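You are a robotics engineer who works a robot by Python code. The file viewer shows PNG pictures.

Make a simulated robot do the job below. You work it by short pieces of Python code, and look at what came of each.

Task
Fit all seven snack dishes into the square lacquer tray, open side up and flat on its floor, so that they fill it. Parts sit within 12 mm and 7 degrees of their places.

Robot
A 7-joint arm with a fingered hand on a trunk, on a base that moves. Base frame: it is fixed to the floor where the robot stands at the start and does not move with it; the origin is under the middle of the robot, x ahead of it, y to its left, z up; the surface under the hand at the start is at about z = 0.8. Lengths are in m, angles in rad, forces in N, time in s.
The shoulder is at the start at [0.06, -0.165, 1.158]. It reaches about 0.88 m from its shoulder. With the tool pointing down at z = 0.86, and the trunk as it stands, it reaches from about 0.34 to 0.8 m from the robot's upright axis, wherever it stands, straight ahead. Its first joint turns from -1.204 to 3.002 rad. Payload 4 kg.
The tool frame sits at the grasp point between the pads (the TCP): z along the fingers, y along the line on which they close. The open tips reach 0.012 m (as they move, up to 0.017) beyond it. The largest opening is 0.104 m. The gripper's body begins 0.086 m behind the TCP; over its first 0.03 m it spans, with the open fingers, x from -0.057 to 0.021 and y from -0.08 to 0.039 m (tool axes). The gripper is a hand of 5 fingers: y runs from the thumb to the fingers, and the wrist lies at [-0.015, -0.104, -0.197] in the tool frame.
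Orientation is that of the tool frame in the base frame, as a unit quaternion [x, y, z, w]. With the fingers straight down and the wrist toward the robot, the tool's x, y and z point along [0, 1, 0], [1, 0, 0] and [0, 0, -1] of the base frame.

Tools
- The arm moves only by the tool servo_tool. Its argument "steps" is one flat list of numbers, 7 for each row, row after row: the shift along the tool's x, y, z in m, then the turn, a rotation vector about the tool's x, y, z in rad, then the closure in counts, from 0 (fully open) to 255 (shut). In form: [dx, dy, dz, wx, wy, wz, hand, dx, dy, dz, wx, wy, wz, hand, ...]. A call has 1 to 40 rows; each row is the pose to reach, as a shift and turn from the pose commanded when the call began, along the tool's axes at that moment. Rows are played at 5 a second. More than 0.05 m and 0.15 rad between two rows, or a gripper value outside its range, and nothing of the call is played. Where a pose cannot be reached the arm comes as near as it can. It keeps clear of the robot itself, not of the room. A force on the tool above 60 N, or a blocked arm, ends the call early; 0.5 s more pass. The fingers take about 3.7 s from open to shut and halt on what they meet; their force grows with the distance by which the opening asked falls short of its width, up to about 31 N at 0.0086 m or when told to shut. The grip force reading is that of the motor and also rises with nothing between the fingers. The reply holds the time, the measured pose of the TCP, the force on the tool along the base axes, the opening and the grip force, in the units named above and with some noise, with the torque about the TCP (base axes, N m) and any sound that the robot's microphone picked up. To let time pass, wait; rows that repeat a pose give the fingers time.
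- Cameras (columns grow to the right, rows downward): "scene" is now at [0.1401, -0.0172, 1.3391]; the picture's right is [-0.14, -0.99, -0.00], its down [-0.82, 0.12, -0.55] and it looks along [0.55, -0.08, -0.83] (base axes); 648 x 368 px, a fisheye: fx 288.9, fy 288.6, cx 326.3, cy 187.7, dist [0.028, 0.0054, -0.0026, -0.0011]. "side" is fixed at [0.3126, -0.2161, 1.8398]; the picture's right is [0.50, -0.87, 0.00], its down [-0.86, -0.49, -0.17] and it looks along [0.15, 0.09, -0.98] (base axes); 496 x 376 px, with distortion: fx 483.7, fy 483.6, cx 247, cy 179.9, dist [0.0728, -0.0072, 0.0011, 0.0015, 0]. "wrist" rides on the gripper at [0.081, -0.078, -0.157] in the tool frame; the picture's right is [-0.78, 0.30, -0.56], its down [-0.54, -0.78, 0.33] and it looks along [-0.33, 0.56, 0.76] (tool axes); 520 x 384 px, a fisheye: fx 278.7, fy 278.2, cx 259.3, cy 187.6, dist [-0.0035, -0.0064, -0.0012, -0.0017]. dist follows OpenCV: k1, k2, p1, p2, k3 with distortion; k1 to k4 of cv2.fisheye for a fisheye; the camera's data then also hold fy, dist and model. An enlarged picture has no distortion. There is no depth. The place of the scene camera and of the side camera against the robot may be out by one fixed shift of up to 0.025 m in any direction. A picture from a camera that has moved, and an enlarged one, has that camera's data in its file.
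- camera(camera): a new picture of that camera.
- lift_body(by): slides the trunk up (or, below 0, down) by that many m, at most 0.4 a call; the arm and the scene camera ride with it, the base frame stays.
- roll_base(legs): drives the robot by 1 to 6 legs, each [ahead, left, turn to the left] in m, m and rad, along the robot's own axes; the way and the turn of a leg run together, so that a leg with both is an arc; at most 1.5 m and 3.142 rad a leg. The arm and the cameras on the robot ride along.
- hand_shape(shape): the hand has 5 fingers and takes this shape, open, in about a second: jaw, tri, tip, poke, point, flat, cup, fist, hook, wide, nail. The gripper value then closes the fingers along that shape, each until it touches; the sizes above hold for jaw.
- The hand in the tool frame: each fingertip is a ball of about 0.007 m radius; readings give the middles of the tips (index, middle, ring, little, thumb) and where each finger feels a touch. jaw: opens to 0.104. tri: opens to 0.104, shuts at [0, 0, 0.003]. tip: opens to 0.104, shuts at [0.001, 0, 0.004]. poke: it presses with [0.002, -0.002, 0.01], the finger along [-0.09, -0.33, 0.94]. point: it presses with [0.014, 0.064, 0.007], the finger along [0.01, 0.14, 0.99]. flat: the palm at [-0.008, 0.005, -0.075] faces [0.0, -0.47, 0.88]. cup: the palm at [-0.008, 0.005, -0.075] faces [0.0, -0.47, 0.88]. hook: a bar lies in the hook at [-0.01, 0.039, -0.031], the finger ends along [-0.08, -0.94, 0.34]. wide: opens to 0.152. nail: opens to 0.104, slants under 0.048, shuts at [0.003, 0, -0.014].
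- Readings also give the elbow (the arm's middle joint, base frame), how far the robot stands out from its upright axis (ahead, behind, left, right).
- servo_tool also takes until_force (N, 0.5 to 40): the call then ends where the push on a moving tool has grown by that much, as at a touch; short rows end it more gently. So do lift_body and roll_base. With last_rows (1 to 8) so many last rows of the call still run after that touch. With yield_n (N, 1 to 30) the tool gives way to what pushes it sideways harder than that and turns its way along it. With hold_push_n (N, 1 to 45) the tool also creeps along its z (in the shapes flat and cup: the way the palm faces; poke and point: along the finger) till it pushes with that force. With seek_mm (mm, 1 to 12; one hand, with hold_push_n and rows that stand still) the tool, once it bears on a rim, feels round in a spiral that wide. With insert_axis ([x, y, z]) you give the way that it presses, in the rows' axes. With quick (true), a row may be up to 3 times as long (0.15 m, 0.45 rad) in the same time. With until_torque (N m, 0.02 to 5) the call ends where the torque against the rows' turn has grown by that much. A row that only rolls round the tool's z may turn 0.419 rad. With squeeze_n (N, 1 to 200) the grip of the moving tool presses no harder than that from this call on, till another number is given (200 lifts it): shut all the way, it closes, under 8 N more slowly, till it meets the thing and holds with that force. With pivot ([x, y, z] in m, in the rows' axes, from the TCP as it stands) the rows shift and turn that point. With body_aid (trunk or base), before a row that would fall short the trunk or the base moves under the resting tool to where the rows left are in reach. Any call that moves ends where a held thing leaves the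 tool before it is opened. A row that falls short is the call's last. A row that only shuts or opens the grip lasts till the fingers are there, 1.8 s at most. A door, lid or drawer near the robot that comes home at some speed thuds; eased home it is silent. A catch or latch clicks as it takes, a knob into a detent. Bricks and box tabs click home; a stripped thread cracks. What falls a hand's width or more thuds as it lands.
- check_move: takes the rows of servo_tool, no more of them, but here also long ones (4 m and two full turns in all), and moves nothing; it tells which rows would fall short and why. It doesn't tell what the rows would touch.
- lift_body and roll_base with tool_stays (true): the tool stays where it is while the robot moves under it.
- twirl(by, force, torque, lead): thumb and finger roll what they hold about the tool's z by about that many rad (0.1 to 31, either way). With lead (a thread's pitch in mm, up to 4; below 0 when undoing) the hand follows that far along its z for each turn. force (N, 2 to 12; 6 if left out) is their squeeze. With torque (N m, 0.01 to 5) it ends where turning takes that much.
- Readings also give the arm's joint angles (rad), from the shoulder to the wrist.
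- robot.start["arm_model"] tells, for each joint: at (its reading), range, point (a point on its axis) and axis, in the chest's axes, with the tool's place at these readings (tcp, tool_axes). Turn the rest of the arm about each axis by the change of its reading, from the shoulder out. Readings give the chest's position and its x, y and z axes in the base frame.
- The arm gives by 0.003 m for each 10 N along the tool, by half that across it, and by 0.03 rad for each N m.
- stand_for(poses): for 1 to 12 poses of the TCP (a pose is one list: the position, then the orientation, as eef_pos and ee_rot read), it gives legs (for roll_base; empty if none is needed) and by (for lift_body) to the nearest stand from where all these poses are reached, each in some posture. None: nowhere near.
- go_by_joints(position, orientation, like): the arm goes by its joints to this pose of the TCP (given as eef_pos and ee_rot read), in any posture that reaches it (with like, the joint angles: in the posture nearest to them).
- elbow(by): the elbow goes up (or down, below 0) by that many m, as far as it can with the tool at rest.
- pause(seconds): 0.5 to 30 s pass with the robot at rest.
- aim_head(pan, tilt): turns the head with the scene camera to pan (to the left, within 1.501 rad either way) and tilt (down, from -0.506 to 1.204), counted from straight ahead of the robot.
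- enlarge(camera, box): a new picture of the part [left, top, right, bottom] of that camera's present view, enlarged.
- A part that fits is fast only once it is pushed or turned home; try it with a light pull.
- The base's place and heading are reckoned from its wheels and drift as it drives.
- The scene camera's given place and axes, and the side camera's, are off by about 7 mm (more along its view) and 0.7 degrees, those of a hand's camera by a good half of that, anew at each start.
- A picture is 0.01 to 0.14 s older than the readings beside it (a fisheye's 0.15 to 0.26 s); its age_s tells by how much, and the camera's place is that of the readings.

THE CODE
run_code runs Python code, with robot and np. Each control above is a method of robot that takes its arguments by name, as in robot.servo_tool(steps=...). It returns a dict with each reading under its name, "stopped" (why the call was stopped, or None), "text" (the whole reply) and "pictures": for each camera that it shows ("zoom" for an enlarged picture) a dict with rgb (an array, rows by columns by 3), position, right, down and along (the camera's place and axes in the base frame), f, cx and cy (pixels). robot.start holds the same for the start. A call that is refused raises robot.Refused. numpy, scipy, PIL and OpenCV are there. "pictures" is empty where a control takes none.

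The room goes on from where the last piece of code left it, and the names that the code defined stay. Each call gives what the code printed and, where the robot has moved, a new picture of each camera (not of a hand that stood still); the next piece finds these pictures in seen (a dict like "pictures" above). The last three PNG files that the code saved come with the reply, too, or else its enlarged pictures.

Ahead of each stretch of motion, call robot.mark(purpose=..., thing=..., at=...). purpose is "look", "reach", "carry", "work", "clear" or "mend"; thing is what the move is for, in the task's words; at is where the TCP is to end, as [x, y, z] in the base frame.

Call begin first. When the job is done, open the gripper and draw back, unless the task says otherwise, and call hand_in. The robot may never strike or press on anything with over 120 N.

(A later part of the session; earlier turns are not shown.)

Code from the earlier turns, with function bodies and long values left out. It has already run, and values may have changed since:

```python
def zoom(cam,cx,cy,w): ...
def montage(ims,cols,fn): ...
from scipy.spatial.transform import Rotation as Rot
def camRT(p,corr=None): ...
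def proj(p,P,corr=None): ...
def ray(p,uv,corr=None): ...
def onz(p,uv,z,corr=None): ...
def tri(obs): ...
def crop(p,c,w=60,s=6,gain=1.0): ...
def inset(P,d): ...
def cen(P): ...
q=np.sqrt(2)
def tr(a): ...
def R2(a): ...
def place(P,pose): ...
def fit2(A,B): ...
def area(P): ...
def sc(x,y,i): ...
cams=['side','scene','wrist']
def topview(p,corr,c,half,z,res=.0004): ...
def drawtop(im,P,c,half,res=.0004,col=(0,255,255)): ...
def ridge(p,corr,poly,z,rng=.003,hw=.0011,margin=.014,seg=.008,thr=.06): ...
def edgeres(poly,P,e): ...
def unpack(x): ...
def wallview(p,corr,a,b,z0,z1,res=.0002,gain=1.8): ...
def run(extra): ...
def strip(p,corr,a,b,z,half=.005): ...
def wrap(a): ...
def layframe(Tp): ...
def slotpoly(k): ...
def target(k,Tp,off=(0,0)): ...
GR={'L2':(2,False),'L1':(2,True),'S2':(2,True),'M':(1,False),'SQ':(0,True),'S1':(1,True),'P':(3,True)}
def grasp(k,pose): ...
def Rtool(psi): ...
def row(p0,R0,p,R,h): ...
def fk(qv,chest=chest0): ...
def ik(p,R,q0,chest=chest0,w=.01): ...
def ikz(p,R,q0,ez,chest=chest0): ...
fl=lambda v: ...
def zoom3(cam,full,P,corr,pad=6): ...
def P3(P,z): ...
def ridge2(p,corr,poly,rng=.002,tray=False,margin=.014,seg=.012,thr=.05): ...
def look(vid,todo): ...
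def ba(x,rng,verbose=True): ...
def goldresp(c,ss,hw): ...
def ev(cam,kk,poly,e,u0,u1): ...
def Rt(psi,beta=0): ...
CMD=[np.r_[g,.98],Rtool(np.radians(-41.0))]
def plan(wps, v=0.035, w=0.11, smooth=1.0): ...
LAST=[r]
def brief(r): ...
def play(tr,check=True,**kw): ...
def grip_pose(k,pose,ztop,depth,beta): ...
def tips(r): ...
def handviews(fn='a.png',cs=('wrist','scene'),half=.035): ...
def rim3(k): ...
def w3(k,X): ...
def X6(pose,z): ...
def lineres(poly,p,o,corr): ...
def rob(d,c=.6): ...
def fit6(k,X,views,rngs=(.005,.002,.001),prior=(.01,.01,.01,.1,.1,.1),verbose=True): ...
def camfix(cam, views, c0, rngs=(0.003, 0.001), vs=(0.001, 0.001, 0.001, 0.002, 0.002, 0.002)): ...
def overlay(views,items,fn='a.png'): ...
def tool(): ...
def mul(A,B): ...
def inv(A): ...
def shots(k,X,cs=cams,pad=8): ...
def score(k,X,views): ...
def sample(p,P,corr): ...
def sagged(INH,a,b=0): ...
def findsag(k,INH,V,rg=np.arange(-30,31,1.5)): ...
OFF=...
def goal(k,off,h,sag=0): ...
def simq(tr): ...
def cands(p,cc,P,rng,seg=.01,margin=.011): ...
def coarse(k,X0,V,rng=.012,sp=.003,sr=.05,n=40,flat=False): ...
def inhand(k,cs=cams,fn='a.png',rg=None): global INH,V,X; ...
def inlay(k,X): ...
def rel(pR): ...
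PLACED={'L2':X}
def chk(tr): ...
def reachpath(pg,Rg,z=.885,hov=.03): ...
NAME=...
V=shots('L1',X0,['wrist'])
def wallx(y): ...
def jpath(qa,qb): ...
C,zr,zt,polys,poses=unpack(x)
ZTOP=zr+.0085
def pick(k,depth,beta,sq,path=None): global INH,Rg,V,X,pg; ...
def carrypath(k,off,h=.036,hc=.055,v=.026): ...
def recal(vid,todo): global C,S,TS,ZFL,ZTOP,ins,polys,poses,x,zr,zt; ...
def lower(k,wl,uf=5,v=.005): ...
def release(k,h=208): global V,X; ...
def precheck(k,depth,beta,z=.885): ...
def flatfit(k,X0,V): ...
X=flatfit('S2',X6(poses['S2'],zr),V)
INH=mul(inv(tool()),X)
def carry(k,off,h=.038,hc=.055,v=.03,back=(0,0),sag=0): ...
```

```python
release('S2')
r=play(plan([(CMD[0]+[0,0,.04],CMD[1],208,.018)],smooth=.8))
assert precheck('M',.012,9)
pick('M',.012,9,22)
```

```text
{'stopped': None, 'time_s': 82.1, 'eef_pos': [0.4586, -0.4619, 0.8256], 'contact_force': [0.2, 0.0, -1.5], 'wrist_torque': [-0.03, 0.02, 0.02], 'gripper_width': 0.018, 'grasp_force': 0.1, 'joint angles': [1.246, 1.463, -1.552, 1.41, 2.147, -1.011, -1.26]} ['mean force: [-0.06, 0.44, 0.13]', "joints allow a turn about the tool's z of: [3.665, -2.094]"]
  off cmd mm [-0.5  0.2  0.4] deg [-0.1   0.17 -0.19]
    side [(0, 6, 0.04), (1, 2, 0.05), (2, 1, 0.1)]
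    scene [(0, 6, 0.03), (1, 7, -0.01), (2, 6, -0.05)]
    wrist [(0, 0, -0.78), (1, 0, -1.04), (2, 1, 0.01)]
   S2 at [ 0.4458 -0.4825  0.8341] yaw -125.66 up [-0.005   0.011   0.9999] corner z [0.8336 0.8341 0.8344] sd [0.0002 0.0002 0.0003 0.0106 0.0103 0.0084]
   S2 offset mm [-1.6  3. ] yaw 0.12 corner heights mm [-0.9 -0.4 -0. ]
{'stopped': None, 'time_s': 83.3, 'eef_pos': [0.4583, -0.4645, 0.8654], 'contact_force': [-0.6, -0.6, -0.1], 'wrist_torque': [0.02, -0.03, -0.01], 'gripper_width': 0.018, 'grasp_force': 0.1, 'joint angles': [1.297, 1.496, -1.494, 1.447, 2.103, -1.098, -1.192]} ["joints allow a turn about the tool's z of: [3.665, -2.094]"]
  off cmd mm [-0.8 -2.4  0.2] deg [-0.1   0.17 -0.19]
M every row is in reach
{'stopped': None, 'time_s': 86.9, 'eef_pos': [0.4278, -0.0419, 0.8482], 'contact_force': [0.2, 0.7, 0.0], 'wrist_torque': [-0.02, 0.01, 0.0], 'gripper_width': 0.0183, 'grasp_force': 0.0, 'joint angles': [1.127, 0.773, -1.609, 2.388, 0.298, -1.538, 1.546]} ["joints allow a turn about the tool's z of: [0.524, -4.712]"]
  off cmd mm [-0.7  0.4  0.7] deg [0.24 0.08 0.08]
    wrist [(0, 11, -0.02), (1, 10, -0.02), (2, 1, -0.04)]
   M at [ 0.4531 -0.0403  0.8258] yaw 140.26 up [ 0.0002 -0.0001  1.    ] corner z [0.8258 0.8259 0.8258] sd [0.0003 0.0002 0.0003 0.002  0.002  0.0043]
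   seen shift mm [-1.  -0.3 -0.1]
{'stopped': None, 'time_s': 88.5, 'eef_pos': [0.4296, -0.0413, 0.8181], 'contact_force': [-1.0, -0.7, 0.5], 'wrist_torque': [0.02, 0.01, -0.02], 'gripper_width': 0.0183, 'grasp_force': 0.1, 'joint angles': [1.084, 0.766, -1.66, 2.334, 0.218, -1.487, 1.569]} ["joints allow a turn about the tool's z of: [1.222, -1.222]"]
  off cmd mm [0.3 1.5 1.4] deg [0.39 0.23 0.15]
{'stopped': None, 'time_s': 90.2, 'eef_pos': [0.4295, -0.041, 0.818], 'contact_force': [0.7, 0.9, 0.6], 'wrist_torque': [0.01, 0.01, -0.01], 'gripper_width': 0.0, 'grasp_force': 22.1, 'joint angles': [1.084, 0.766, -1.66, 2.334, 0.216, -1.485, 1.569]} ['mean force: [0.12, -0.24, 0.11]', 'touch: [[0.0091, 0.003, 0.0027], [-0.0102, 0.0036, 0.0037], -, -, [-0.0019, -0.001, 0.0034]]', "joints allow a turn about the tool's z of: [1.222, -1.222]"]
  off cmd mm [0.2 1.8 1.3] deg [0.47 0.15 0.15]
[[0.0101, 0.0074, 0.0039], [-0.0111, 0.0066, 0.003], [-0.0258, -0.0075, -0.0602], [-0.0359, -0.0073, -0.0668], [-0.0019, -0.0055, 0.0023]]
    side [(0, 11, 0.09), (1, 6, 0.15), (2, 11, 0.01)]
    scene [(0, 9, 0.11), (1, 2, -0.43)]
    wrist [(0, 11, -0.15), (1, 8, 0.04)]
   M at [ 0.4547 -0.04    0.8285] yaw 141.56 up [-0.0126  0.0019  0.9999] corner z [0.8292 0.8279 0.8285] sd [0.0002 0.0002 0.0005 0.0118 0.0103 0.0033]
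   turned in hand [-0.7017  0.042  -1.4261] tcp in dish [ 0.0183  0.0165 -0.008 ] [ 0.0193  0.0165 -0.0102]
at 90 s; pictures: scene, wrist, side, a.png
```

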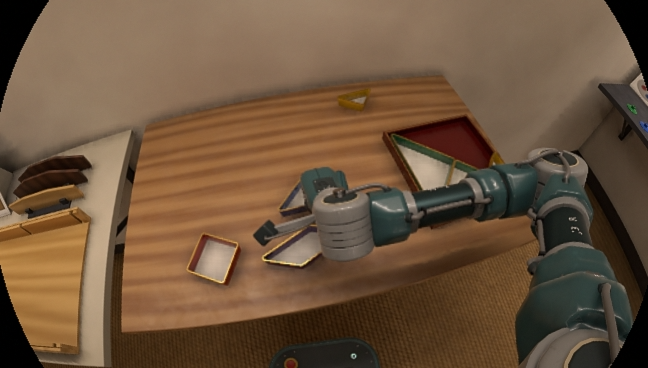

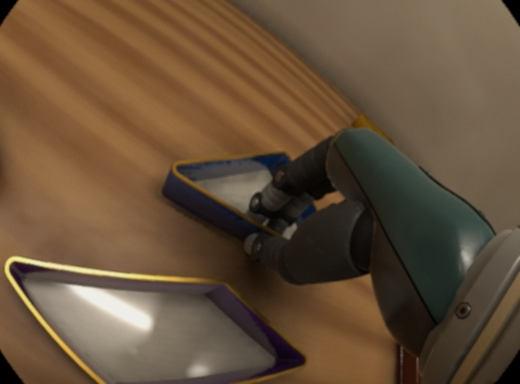

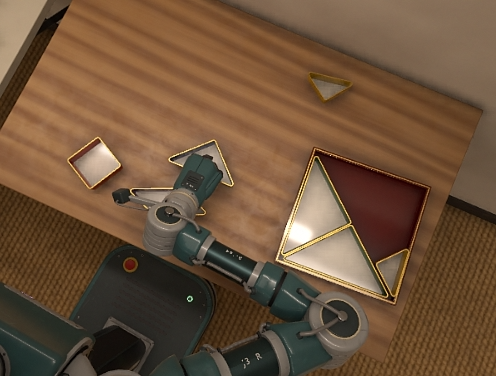

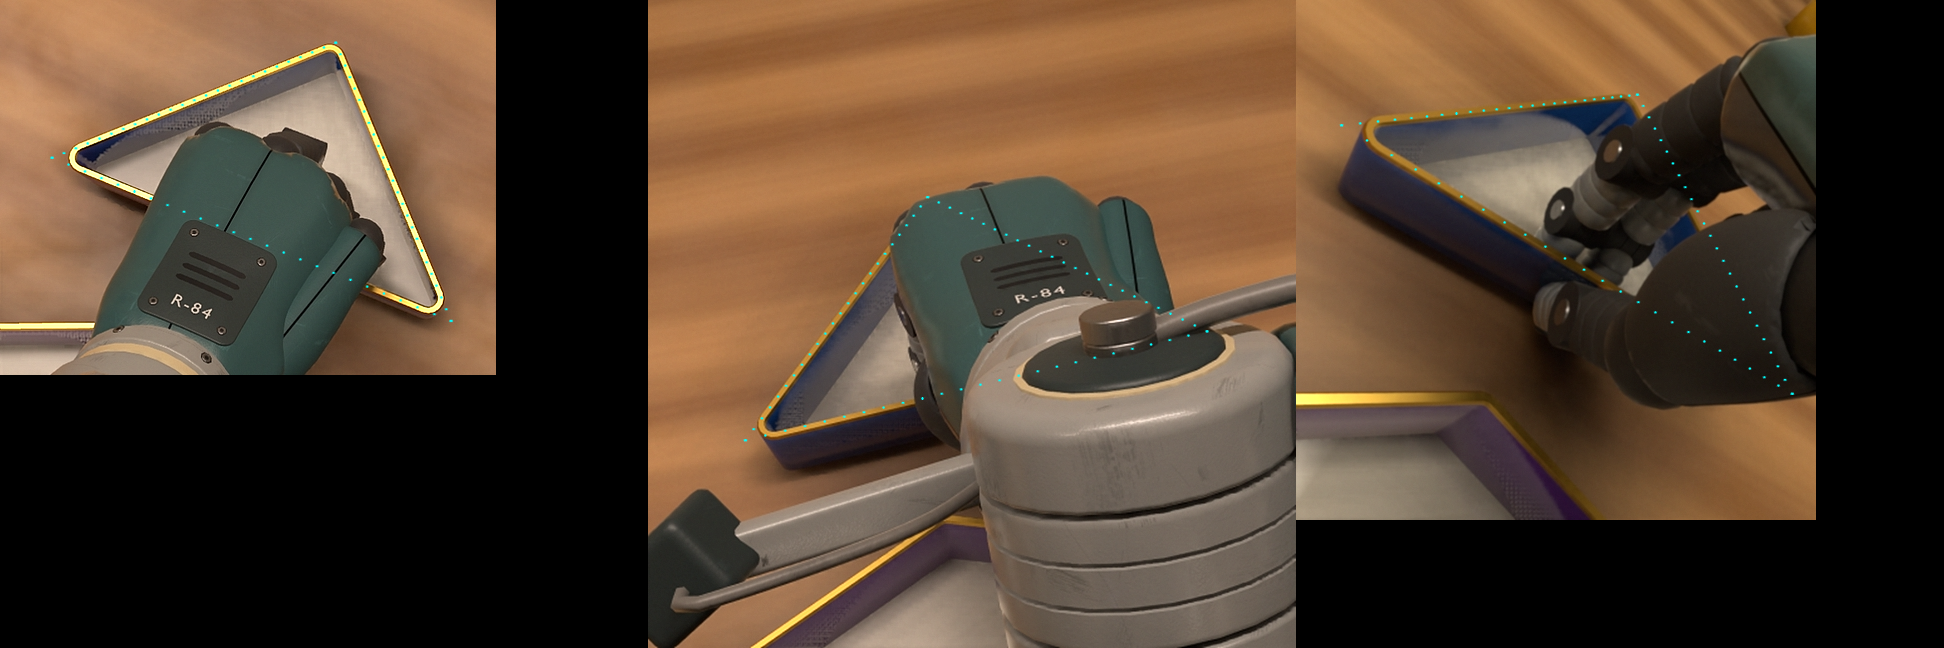

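```python
carry('M',(.004,.004),sag=2)
inhand('M',rg=np.arange(-4.5,10,1.5)); inlay('M',X)
```

```text
{'stopped': None, 'time_s': 95.1, 'eef_pos': [0.5578, -0.4195, 0.8633], 'contact_force': [-0.4, -0.3, -1.7], 'wrist_torque': [0.03, 0.01, -0.03], 'gripper_width': 0.0, 'grasp_force': 22.0, 'joint angles': [1.19, 1.316, -1.454, 1.841, 0.564, -1.133, 1.471]} ['touch: [[0.0097, 0.0015, 0.0031], [-0.0148, 0.0013, 0.0021], -, -, [-0.0015, -0.0014, 0.0034]]', "joints allow a turn about the tool's z of: [2.094, -0.873]"]
  off cmd mm [-2.  -1.1  1. ] deg [ 0.15 -0.03  0.4 ]
[[0.0092, 0.0064, 0.0025], [-0.0145, 0.0075, 0.0036], [-0.0251, -0.0044, -0.0659], [-0.0371, -0.0052, -0.0708], [-0.0027, -0.0059, 0.0037]]
[0.558, -0.4195, 0.8629] [0.07, -0.34, -1.13]
   sag 6.0 9.75
    side [(0, 8, -0.09), (1, 6, -0.01), (2, 6, -0.09)]
    scene [(0, 9, 0.01), (1, 10, 0.03)]
    wrist [(0, 11, 0.05), (1, 8, -0.08)]
   M at [ 0.5782 -0.4376  0.87  ] yaw 99.34 up [ 0.0705 -0.0408  0.9967] corner z [0.8656 0.8715 0.8727] sd [0.0002 0.0002 0.0003 0.0061 0.0046 0.0043]
   turned in hand [ 6.5664 -0.7176  0.117 ] tcp in dish [ 0.0193  0.0165 -0.0102] [ 0.0208  0.0165 -0.0092]
   M offset mm [1.4 5.4] yaw 0.21 corner heights mm [31.1 37.  38.2]
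at 96 s; pictures: scene, wrist, side, a.png
```

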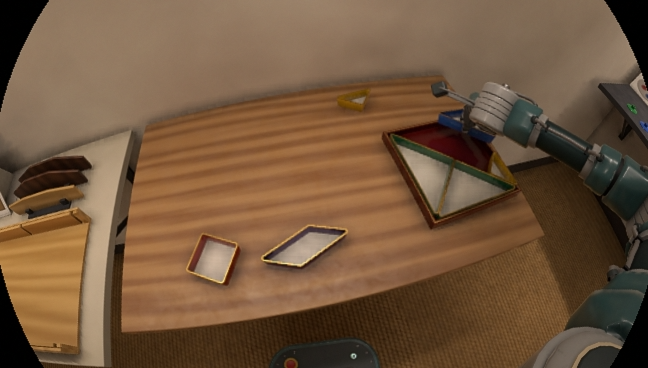

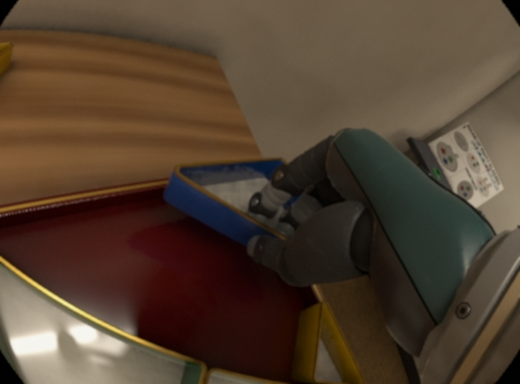

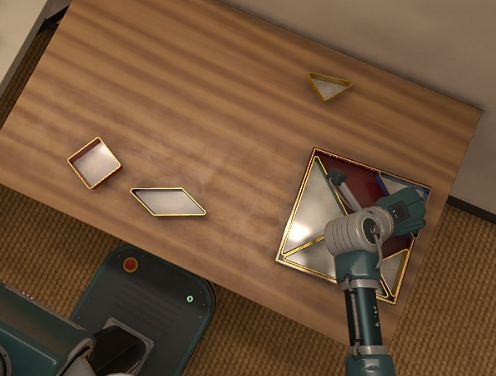

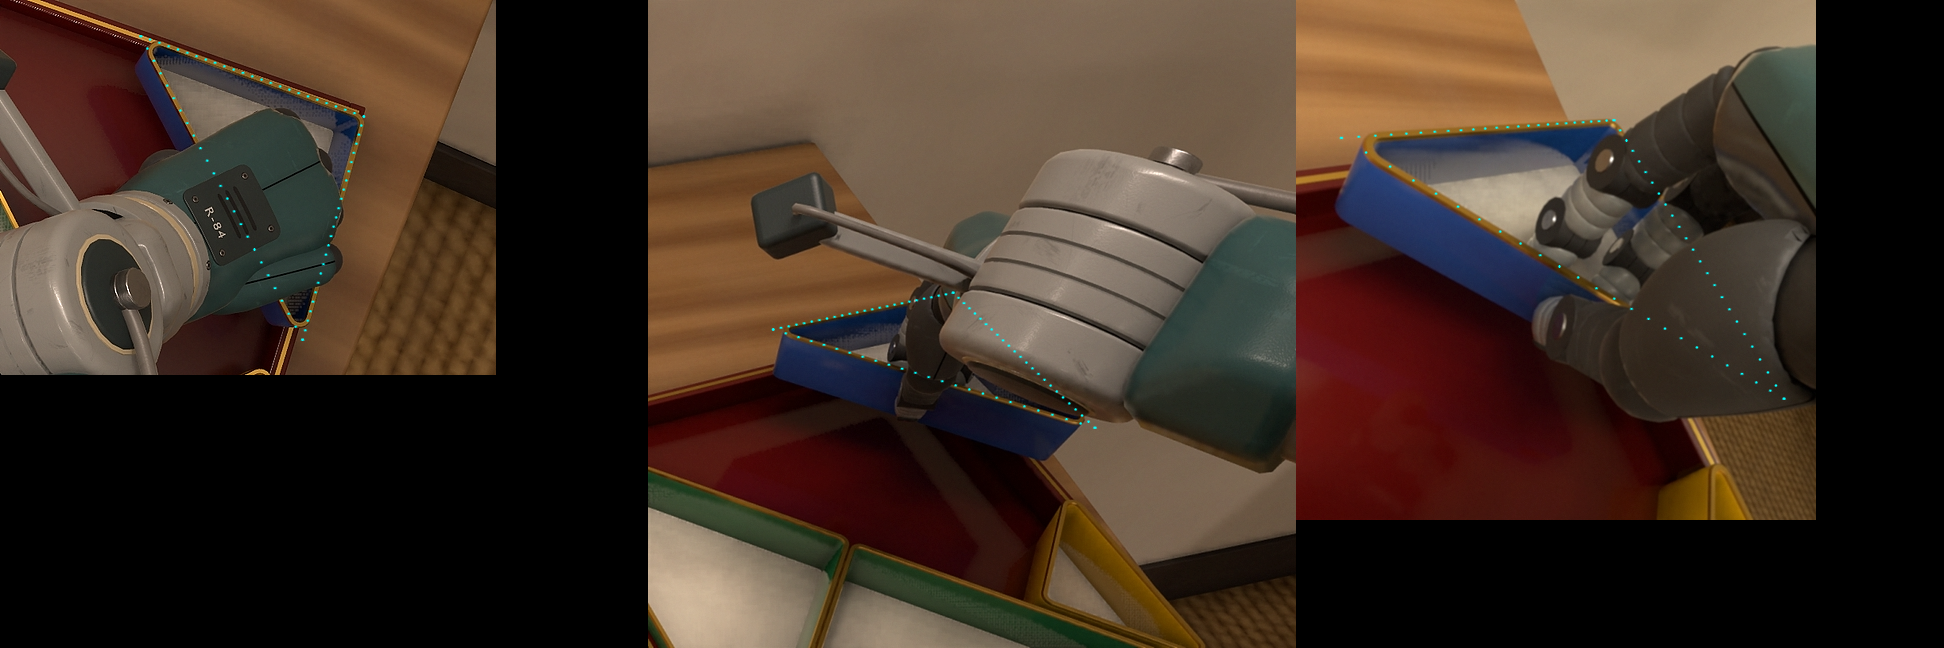

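```python
r=lower('M',[((.0035,.0035),.024),((.0015,.0015),.007),((.0,.0),.0005)],uf=4)
LAST[0]=robot.pause(seconds=.5); print(LAST[0].get('mean force'))
inhand('M'); o,ya=inlay('M',X)
```

```text
{'stopped': None, 'time_s': 98.1, 'eef_pos': [0.5663, -0.4199, 0.8247], 'contact_force': [-2.3, -1.0, -0.8], 'wrist_torque': [0.04, -0.01, 0.02], 'gripper_width': 0.0, 'grasp_force': 22.2, 'joint angles': [1.094, 1.271, -1.48, 1.805, 0.372, -1.086, 1.63]} ['touch: [[0.0067, 0.0014, 0.0025], [-0.0106, 0.0017, 0.0031], -, -, [-0.0007, -0.0011, 0.0036]]', "joints allow a turn about the tool's z of: [2.094, -0.698]"]
  off cmd mm [ 0.3 -0.7 -0.5] deg [0.26 0.28 0.07]
[-1.9, -1.23, -0.94]
    side [(0, 11, 0.05), (1, 7, 0.05), (2, 8, -0.02)]
    scene [(0, 6, -0.04), (1, 7, -0.01)]
    wrist [(0, 0, -1.27), (1, 9, -0.1)]
   M at [ 0.5843 -0.435   0.8357] yaw 99.32 up [-0.0561  0.0357  0.9978] corner z [0.8392 0.8343 0.8337] sd [0.0002 0.0002 0.0005 0.0094 0.0096 0.0049]
   turned in hand [-4.1053  0.4998 -0.4657] tcp in dish [ 0.0208  0.0165 -0.0092] [ 0.0185  0.0157 -0.0094]
   M offset mm [ 3. -1.] yaw 0.16 corner heights mm [ 4.7 -0.2 -0.8]
at 99 s; pictures: scene, wrist, side, a.png
```

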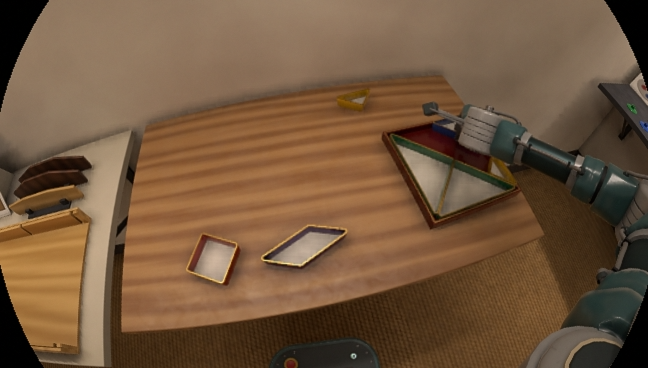

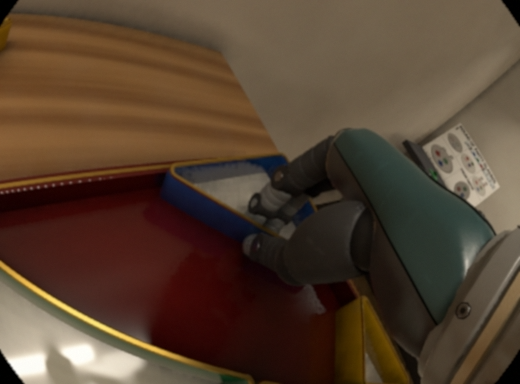

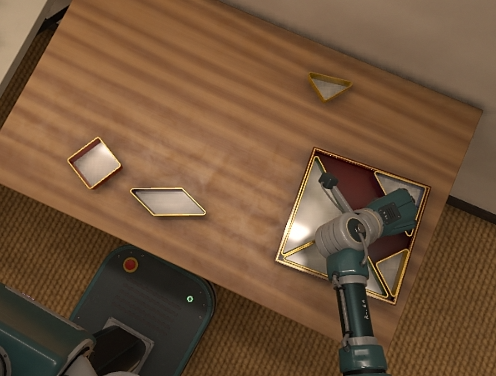

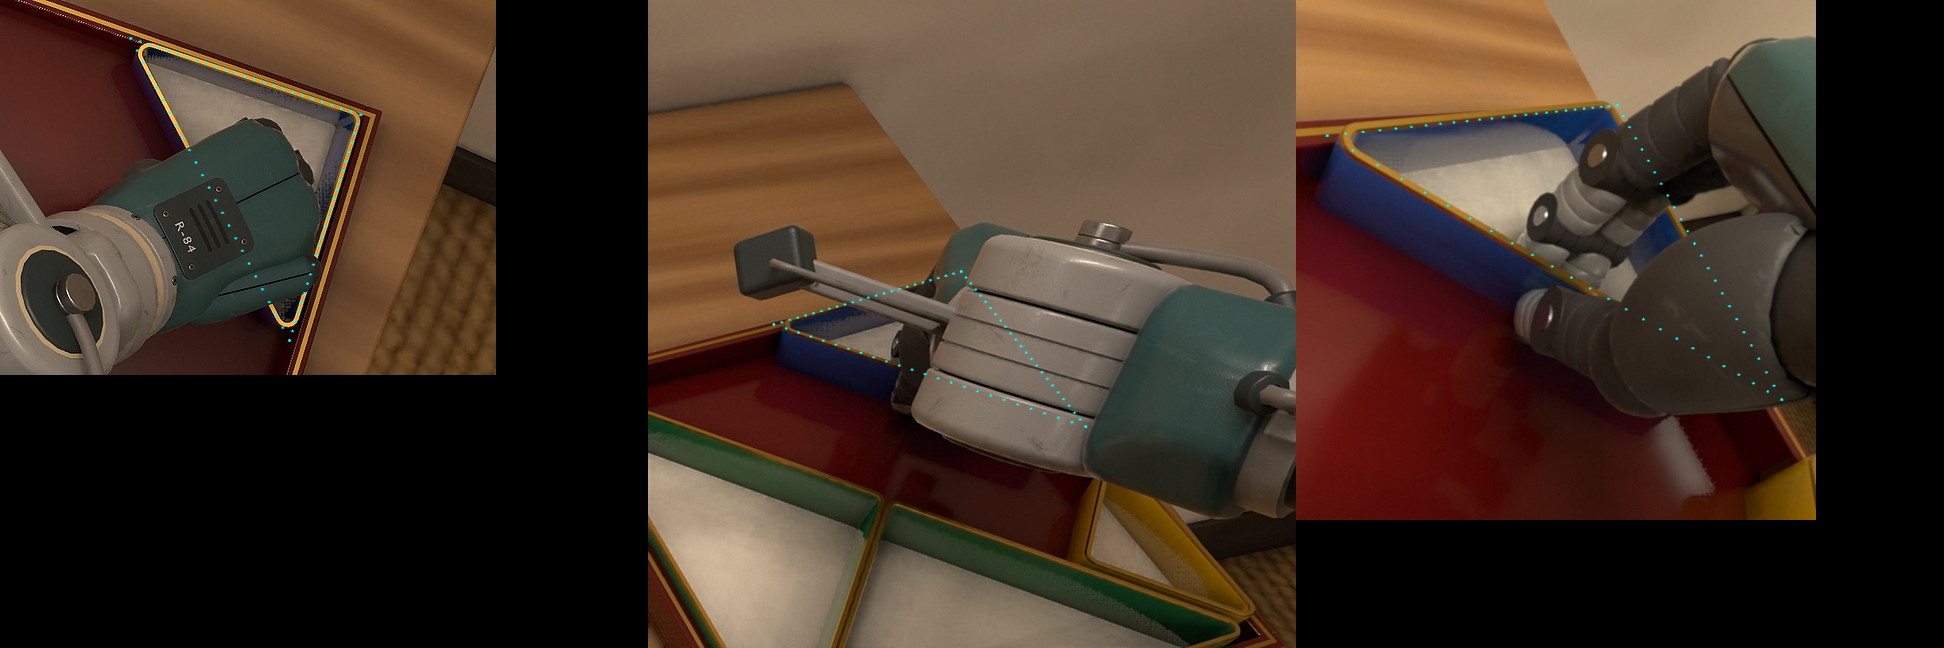

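```python
r=lower('M',[((-.0004,.0002),-.0002)],uf=4,v=.002)
release('M',212)
```

```text
{'stopped': None, 'time_s': 100.1, 'eef_pos': [0.5654, -0.4225, 0.8257], 'contact_force': [-0.5, -0.7, -0.6], 'wrist_torque': [-0.04, 0.03, -0.01], 'gripper_width': 0.0, 'grasp_force': 22.3, 'joint angles': [1.117, 1.272, -1.47, 1.778, 0.471, -1.082, 1.553]} ['touch: [[0.0113, 0.0009, 0.0025], [-0.007, 0.002, 0.0031], -, -, [0.0031, -0.0021, 0.0042]]', "joints allow a turn about the tool's z of: [2.094, -0.698]"]
  off cmd mm [ 0.6 -0.1  0.3] deg [ 0.05 -0.11  0.02]
{'stopped': None, 'time_s': 101.6, 'eef_pos': [0.5658, -0.422, 0.8261], 'contact_force': [0.2, 0.1, -0.6], 'wrist_torque': [0.01, -0.01, -0.03], 'gripper_width': 0.0176, 'grasp_force': 0.1, 'joint angles': [1.117, 1.272, -1.47, 1.778, 0.469, -1.082, 1.555]} ['mean force: [-0.59, -0.18, -0.2]', "joints allow a turn about the tool's z of: [2.094, -0.698]"]
  off cmd mm [1.  0.4 0.7] deg [ 0.   -0.27  0.03]
    side [(0, 11, 0.01), (1, 7, 0.09), (2, 5, 0.0)]
    scene [(0, 8, -0.05), (1, 7, 0.06)]
    wrist [(0, 11, 0.04), (1, 11, -0.19), (2, 2, -0.07)]
   M at [ 0.5846 -0.4359  0.8344] yaw 99.23 up [-0.0115  0.0008  0.9999] corner z [0.8349 0.8346 0.8336] sd [0.0002 0.0002 0.0003 0.0051 0.0073 0.0036]
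   M offset mm [ 2.1 -1.2] yaw 0.01 corner heights mm [ 0.4  0.1 -0.9]
at 102 s; pictures: scene, wrist, side, a.png
```

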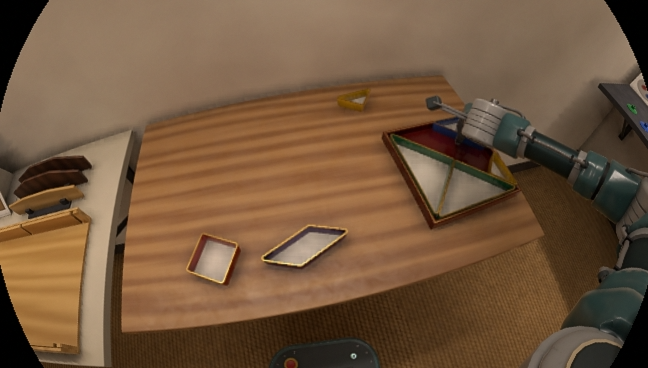

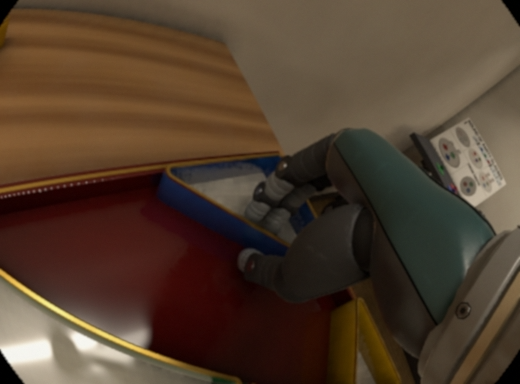

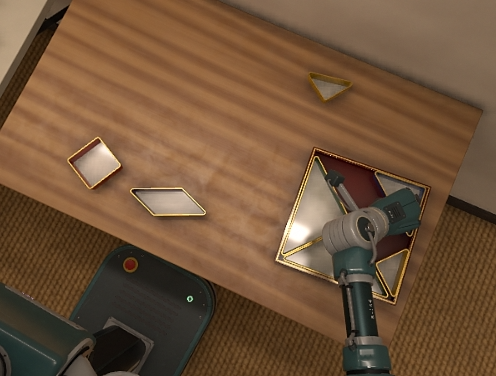

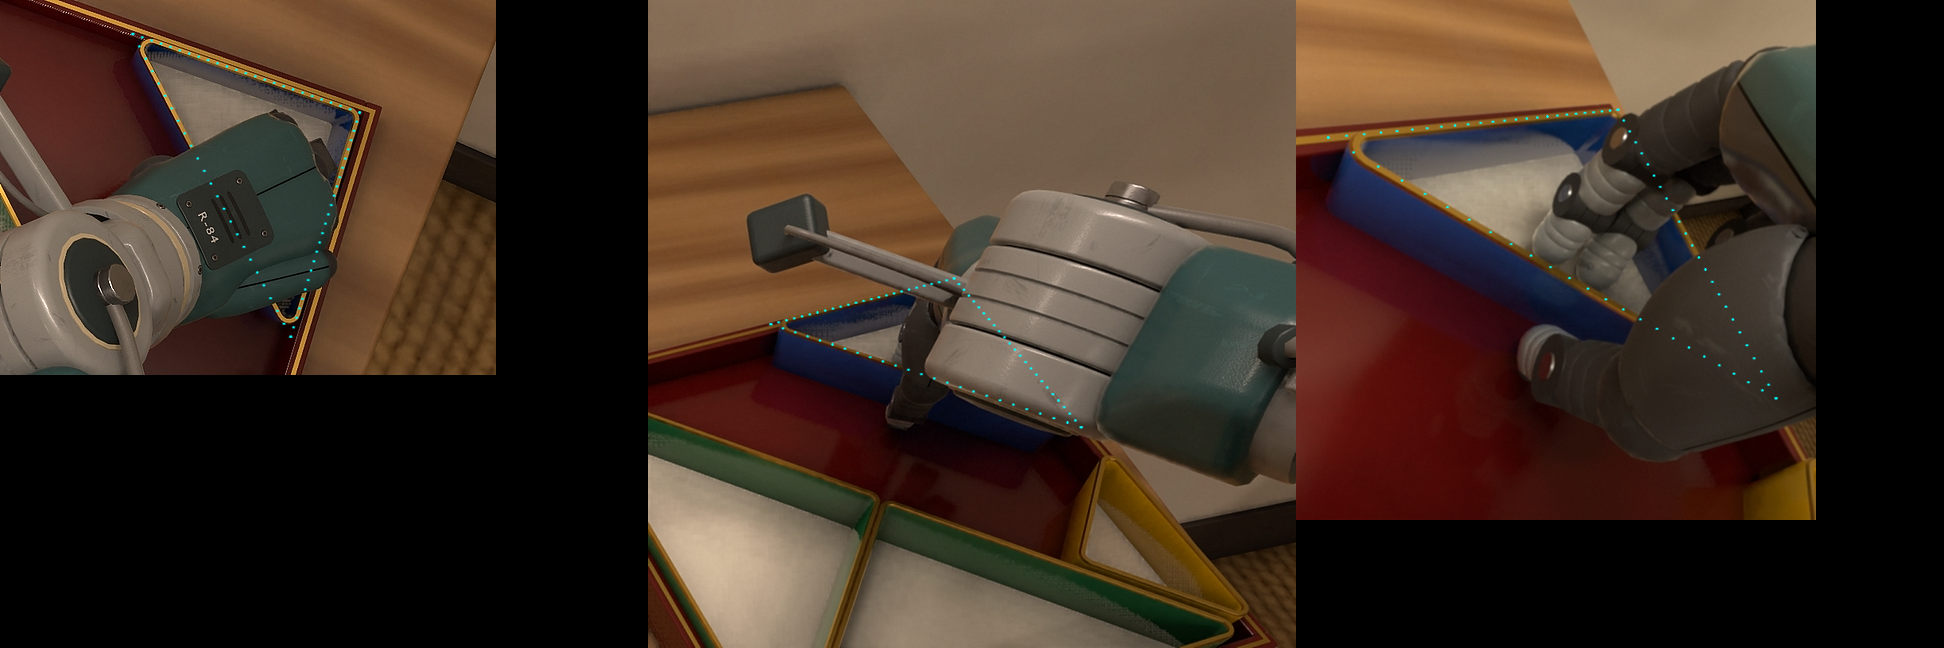

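```python
r=play(plan([(CMD[0]+[0,0,.04],CMD[1],212,.018)],smooth=.8))
assert precheck('SQ',.012,-8)
pick('SQ',.012,-8,22)
Xt=X6(poses['T'],zt); Vt=shots('T',Xt,['side']); Xt2=flatfit('T',Xt,Vt); print('tray shift',Xt2[0]-Xt[0],np.degrees(poses['T'][2]))
for k in PLACED:
    Vk=shots(k,PLACED[k],['side']); X0=X6(np.r_[PLACED[k][0][:2],np.arctan2(PLACED[k][1][1,0],PLACED[k][1][0,0])],ZTOP)
    PLACED[k]=fit6(k,X0,Vk,rngs=(.001,.0008),prior=(.003,.003,.0001,.001,.001,.03),verbose=False); inlay(k,PLACED[k])
```

```text
{'stopped': None, 'time_s': 102.8, 'eef_pos': [0.5648, -0.4208, 0.8672], 'contact_force': [-0.3, 0.5, 0.6], 'wrist_torque': [0.03, 0.0, 0.02], 'gripper_width': 0.0176, 'grasp_force': 0.1, 'joint angles': [1.225, 1.304, -1.484, 1.827, 0.552, -1.138, 1.491]} ["joints allow a turn about the tool's z of: [2.094, -0.873]"]
  off cmd mm [-0.   1.6  1.8] deg [-0.04 -0.17 -0.08]
SQ every row is in reach
{'stopped': None, 'time_s': 108.1, 'eef_pos': [0.3565, 0.2025, 0.8492], 'contact_force': [-0.7, 0.5, 0.5], 'wrist_torque': [0.02, 0.01, -0.02], 'gripper_width': 0.0202, 'grasp_force': 0.1, 'joint angles': [1.321, 0.129, -1.628, 1.909, 0.997, -1.159, 0.667]} ["joints allow a turn about the tool's z of: [1.92, -2.443]"]
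  off cmd mm [0.7 1.  1.7] deg [-0.   -0.27 -0.  ]
    wrist [(0, 4, 0.06), (1, 7, -0.0), (2, 5, 0.03), (3, 5, -0.02)]
   SQ at [0.3413 0.1634 0.8262] yaw 158.07 up [-0.0004  0.0002  1.    ] corner z [0.8262 0.8262 0.8262 0.8262] sd [0.0002 0.0002 0.0003 0.002  0.002  0.0058]
   seen shift mm [ 0.5 -1.3  0.2]
{'stopped': None, 'time_s': 110.0, 'eef_pos': [0.3556, 0.2012, 0.814], 'contact_force': [-0.8, 0.9, -1.1], 'wrist_torque': [0.01, -0.01, 0.01], 'gripper_width': 0.0202, 'grasp_force': 0.0, 'joint angles': [1.26, 0.138, -1.67, 1.883, 0.937, -1.115, 0.656]} ["joints allow a turn about the tool's z of: [1.92, -2.443]"]
  off cmd mm [ 0.6  0.7 -1.7] deg [0.24 0.11 0.06]
{'stopped': None, 'time_s': 111.3, 'eef_pos': [0.3555, 0.2011, 0.814], 'contact_force': [0.3, 0.1, 0.8], 'wrist_torque': [0.09, -0.01, -0.01], 'gripper_width': 0.0, 'grasp_force': 22.1, 'joint angles': [1.26, 0.138, -1.67, 1.883, 0.937, -1.115, 0.656]} ['mean force: [0.1, -0.16, 0.07]', 'touch: [[0.0082, 0.0012, 0.005], [-0.0096, 0.0008, 0.0037], -, -, [-0.0002, -0.0027, 0.0017]]', "joints allow a turn about the tool's z of: [1.92, -2.443]"]
  off cmd mm [ 0.5  0.6 -1.7] deg [0.24 0.11 0.06]
[[0.0091, 0.0053, 0.0044], [-0.0086, 0.0058, 0.0044], [-0.0247, -0.0069, -0.0571], [-0.0357, -0.0088, -0.0624], [0.0004, -0.0081, 0.0031]]
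    side [(1, 3, 0.01), (2, 2, -0.1)]
    scene [(0, 3, -0.05), (1, 1, -0.47), (2, 4, 0.06), (3, 7, -0.09)]
    wrist [(0, 0, 0.51), (1, 7, 0.08), (2, 6, 0.03), (3, 3, 0.09)]
   SQ at [0.3406 0.1624 0.8263] yaw 157.94 up [0.0299 0.0009 0.9996] corner z [0.8247 0.8269 0.8279 0.8257] sd [0.0001 0.0001 0.0003 0.0086 0.0067 0.0051]
   turned in hand [ 0.6879  1.553  -0.2181] tcp in dish [ 0.0001 -0.0393 -0.012 ] [ 0.0004 -0.0416 -0.0118]
    side [(0, 18, -0.08), (1, 16, 0.0), (2, 18, -0.1)]
   T at [ 0.4952 -0.3712  0.8254] yaw -170.76 up [-0.0004 -0.0005  1.    ] corner z [0.8255 0.8254 0.8253 0.8254] sd [0.0001 0.0001 0.0002 0.0018 0.0019 0.001 ]
tray shift [ 0.0034  0.0007 -0.0003] -170.7779972131652
   L2 offset mm [1.4 1.5] yaw 0.0 corner heights mm [ 0.  0. -0.]
   L1 offset mm [3.4 1.3] yaw 0.02 corner heights mm [-0. -0.  0.]
   S2 offset mm [-1.6  3. ] yaw -0.0 corner heights mm [0. 0. 0.]
   M offset mm [ 2.1 -1.1] yaw -0.02 corner heights mm [-0. -0. -0.]
at 111 s; pictures: scene, wrist, side, a.png
```

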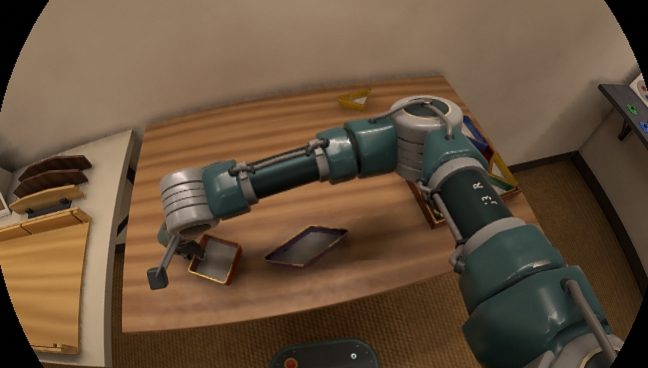

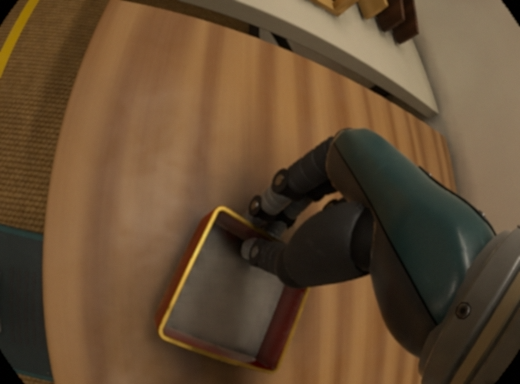

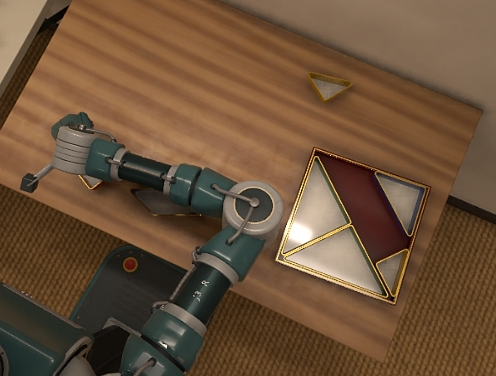

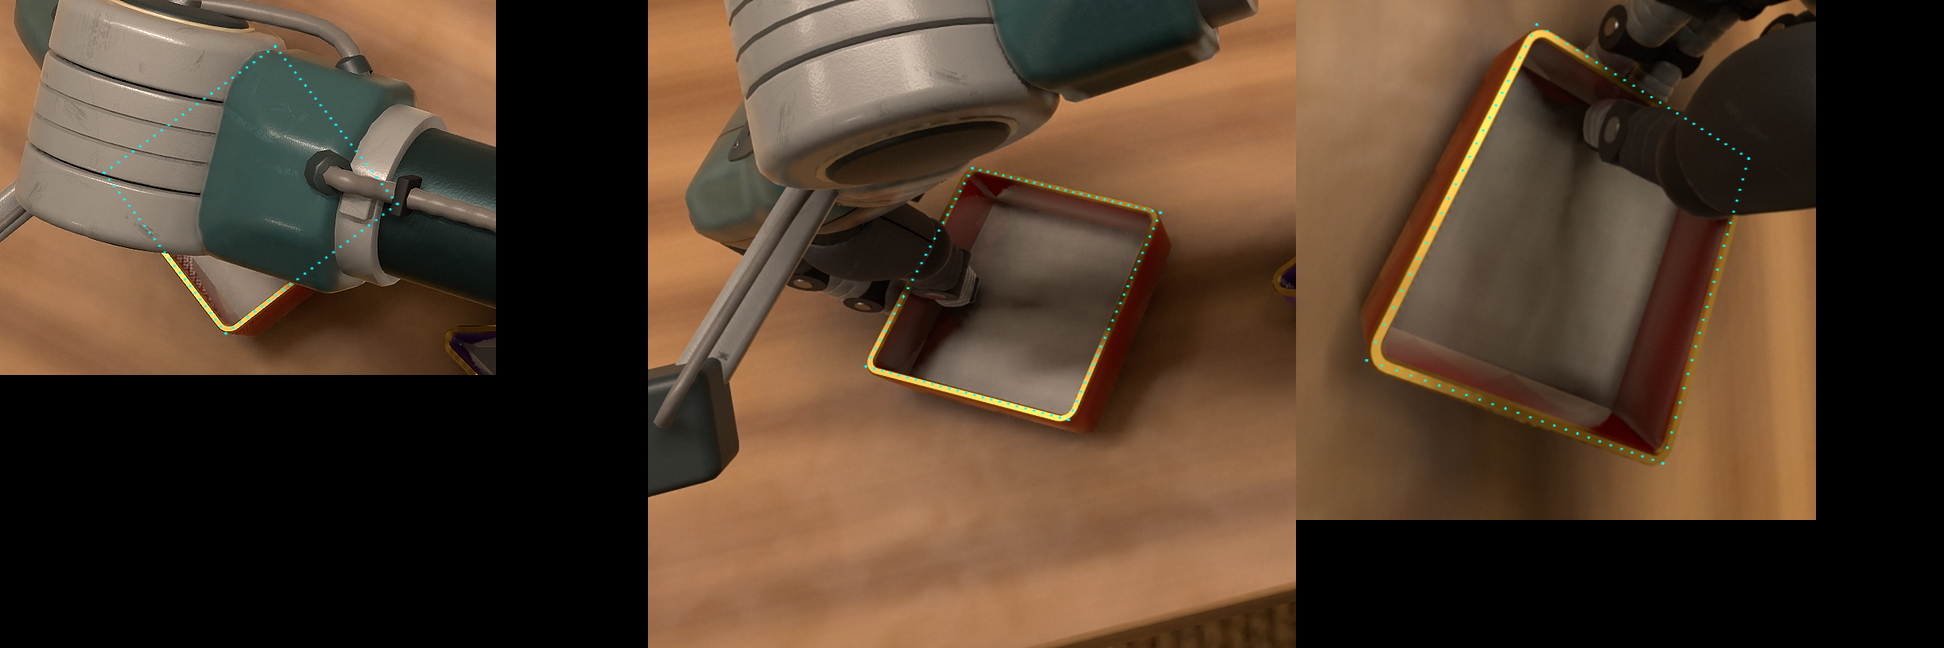

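```python
uv=lambda u,v:((u-v)/q/1000,(u+v)/q/1000)
X=flatfit('SQ',X6(poses['SQ'],zr),V); INH=mul(inv(tool()),X)
OFF['SQ']=uv(2,3)
carry('SQ',uv(2,-2),sag=1,h=.039)
inhand('SQ',rg=np.arange(-9,4,1.5)); inlay('SQ',X)
```

```text
side [(1, 3, -0.03), (2, 2, 0.03)]
    scene [(0, 3, -0.12), (1, 7, -0.14), (2, 5, 0.14), (3, 7, 0.05)]
    wrist [(0, 0, 0.63), (1, 0, 0.53), (2, 6, -0.26), (3, 6, -0.08)]
   SQ at [0.3405 0.1627 0.8264] yaw 158.02 up [0.0008 0.0003 1.    ] corner z [0.8263 0.8264 0.8264 0.8264] sd [0.0001 0.0001 0.0002 0.0019 0.0019 0.0049]
{'stopped': None, 'time_s': 117.9, 'eef_pos': [0.5239, -0.3946, 0.8606], 'contact_force': [-0.5, 0.1, -1.2], 'wrist_torque': [0.03, -0.02, -0.02], 'gripper_width': 0.0, 'grasp_force': 21.7, 'joint angles': [1.3, 1.271, -1.433, 1.41, 1.904, -1.121, -0.923]} ['touch: [[0.0079, 0.0001, 0.0053], [-0.0074, -0.0001, 0.0032], -, -, [0.0007, -0.0031, 0.0036]]', "joints allow a turn about the tool's z of: [3.665, -2.094]"]
  off cmd mm [-0.8  0.1 -0.5] deg [0.2  0.03 0.01]
[[0.0085, 0.0039, 0.0051], [-0.0076, 0.0039, 0.0032], [-0.0252, -0.0045, -0.0657], [-0.0372, -0.0064, -0.0694], [0.0005, -0.008, 0.003]]
[0.5239, -0.3946, 0.8606] [0.11, 0.03, -1.39]
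   sag 1.5 13.02
    side [(0, 2, -0.3), (1, 3, 0.39), (2, 2, 0.4)]
    scene [(0, 5, 0.08), (1, 7, 0.01), (2, 7, 0.11), (3, 0, -0.68)]
    wrist [(0, 0, 1.3), (1, 7, -0.05), (2, 7, -0.04), (3, 6, 0.05)]
   SQ at [ 0.501  -0.4279  0.8735] yaw 146.68 up [ 0.0596 -0.0236  0.9979] corner z [0.8704 0.8755 0.8765 0.8715] sd [0.0002 0.0002 0.0003 0.0085 0.0068 0.0064]
   turned in hand [-0.0078  3.0475 -2.9297] tcp in dish [ 0.0005 -0.0412 -0.0124] [-0.0017 -0.0406 -0.0123]
   SQ offset mm [ 3.4 -0. ] yaw 2.48 corner heights mm [35.9 41.  42.  37. ]
at 118 s; pictures: scene, wrist, side, a.png
```

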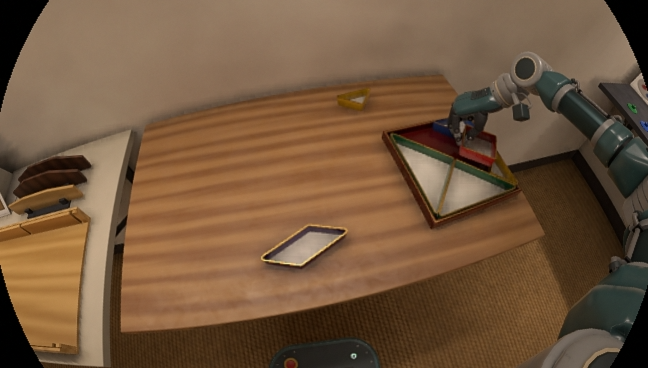

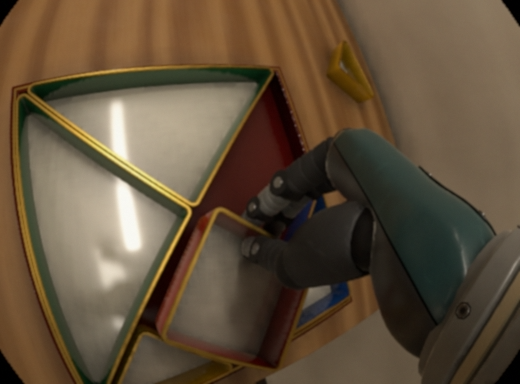

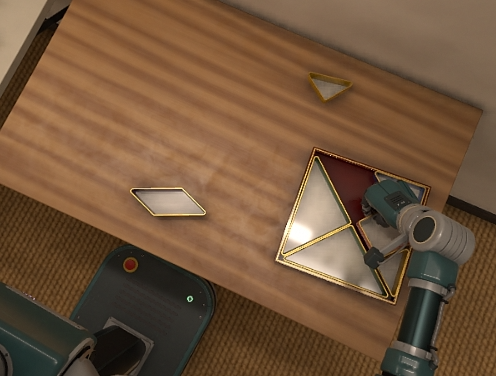

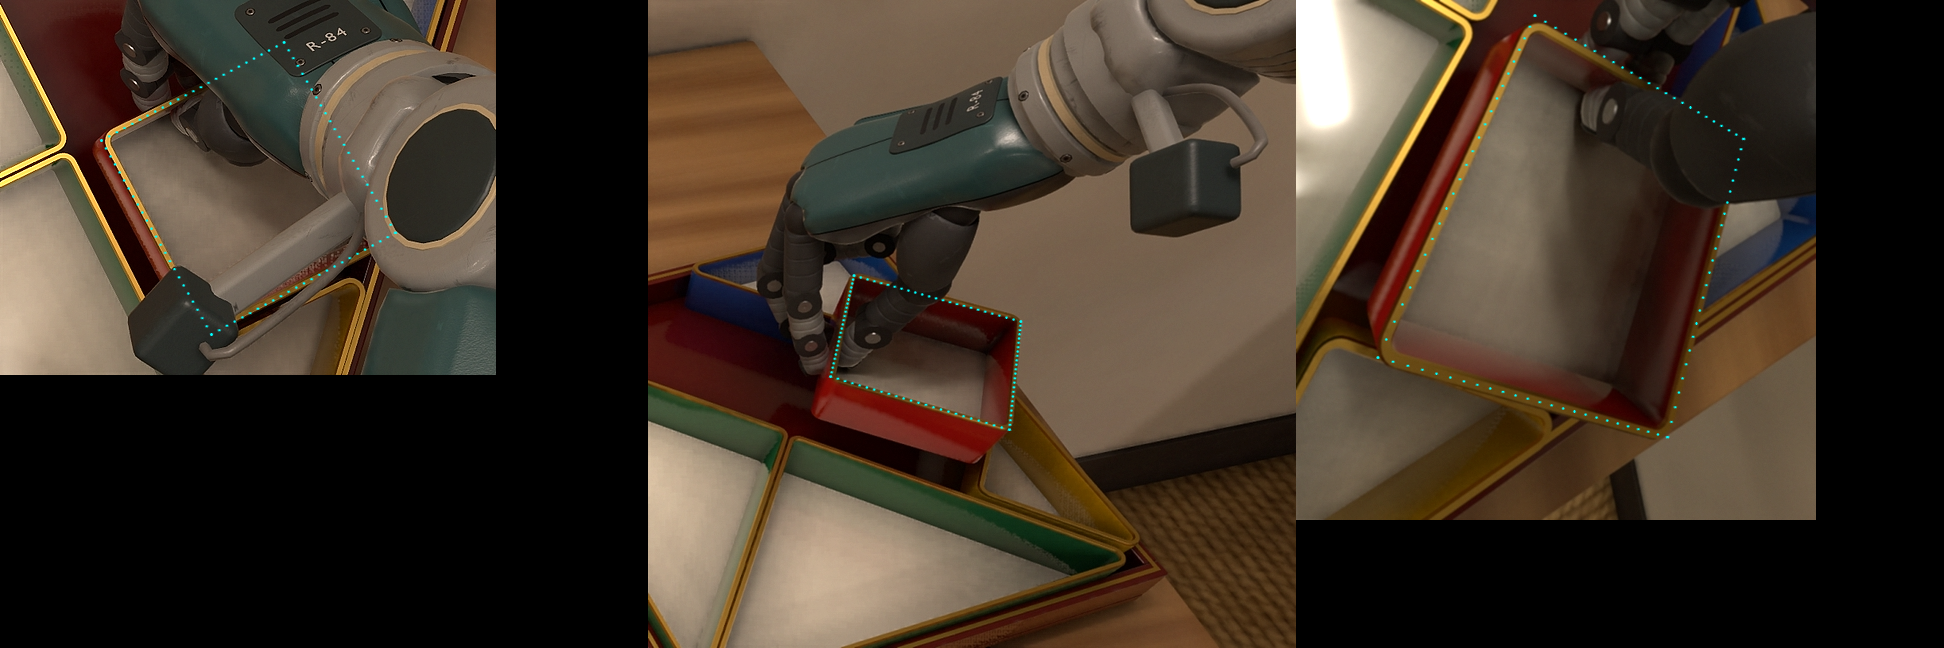

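```python
def precise(k,refs):
    global X,INH,V
    cc={'side':C[0]}
    for cam in ['scene','wrist']:
        vs=[(p,kk,PLACED[kk]) for kk in refs for p,_ in shots(kk,PLACED[kk],[cam])]
        cc[cam]=camfix(cam,vs,C[cams.index(cam)],rngs=(.001,.0008),vs=(.0005,)*3+(.001,)*3)
    V=[(p,cc[p['cam']]) for p,_ in shots(k,X)]
    Xn=coarse(k,X,V,rng=.004,sp=.001,sr=.03)
    X=fit6(k,Xn,V,rngs=(.0016,.001,.0008)); INH=mul(inv(tool()),X); overlay(V,[(w3(k,X),(0,255,255))]); return inlay(k,X)
precise('SQ',['L1','L2'])
```

```text
fix scene [ 0.0001  0.     -0.0001 -0.0002  0.0002 -0.0003] 72 / 76
   fix wrist [ 0.001   0.0003 -0.0005 -0.0001  0.0006 -0.    ] 61 / 64
    side [(0, 1, -0.57), (1, 2, -0.59), (2, 1, 0.51)]
    scene [(0, 4, 0.16), (1, 6, 0.01), (2, 5, 0.19), (3, 1, -0.47)]
    wrist [(0, 1, 0.46), (1, 7, 0.05), (2, 7, -0.01), (3, 6, 0.01)]
   SQ at [ 0.5019 -0.4288  0.8731] yaw 146.81 up [ 0.051  -0.0076  0.9987] corner z [0.8703 0.8741 0.8758 0.872 ] sd [0.0002 0.0002 0.0003 0.0091 0.0071 0.0068]
   SQ offset mm [ 2.3 -0.8] yaw 2.61 corner heights mm [35.8 39.6 41.3 37.5]
at 118 s; pictures: a.png
```

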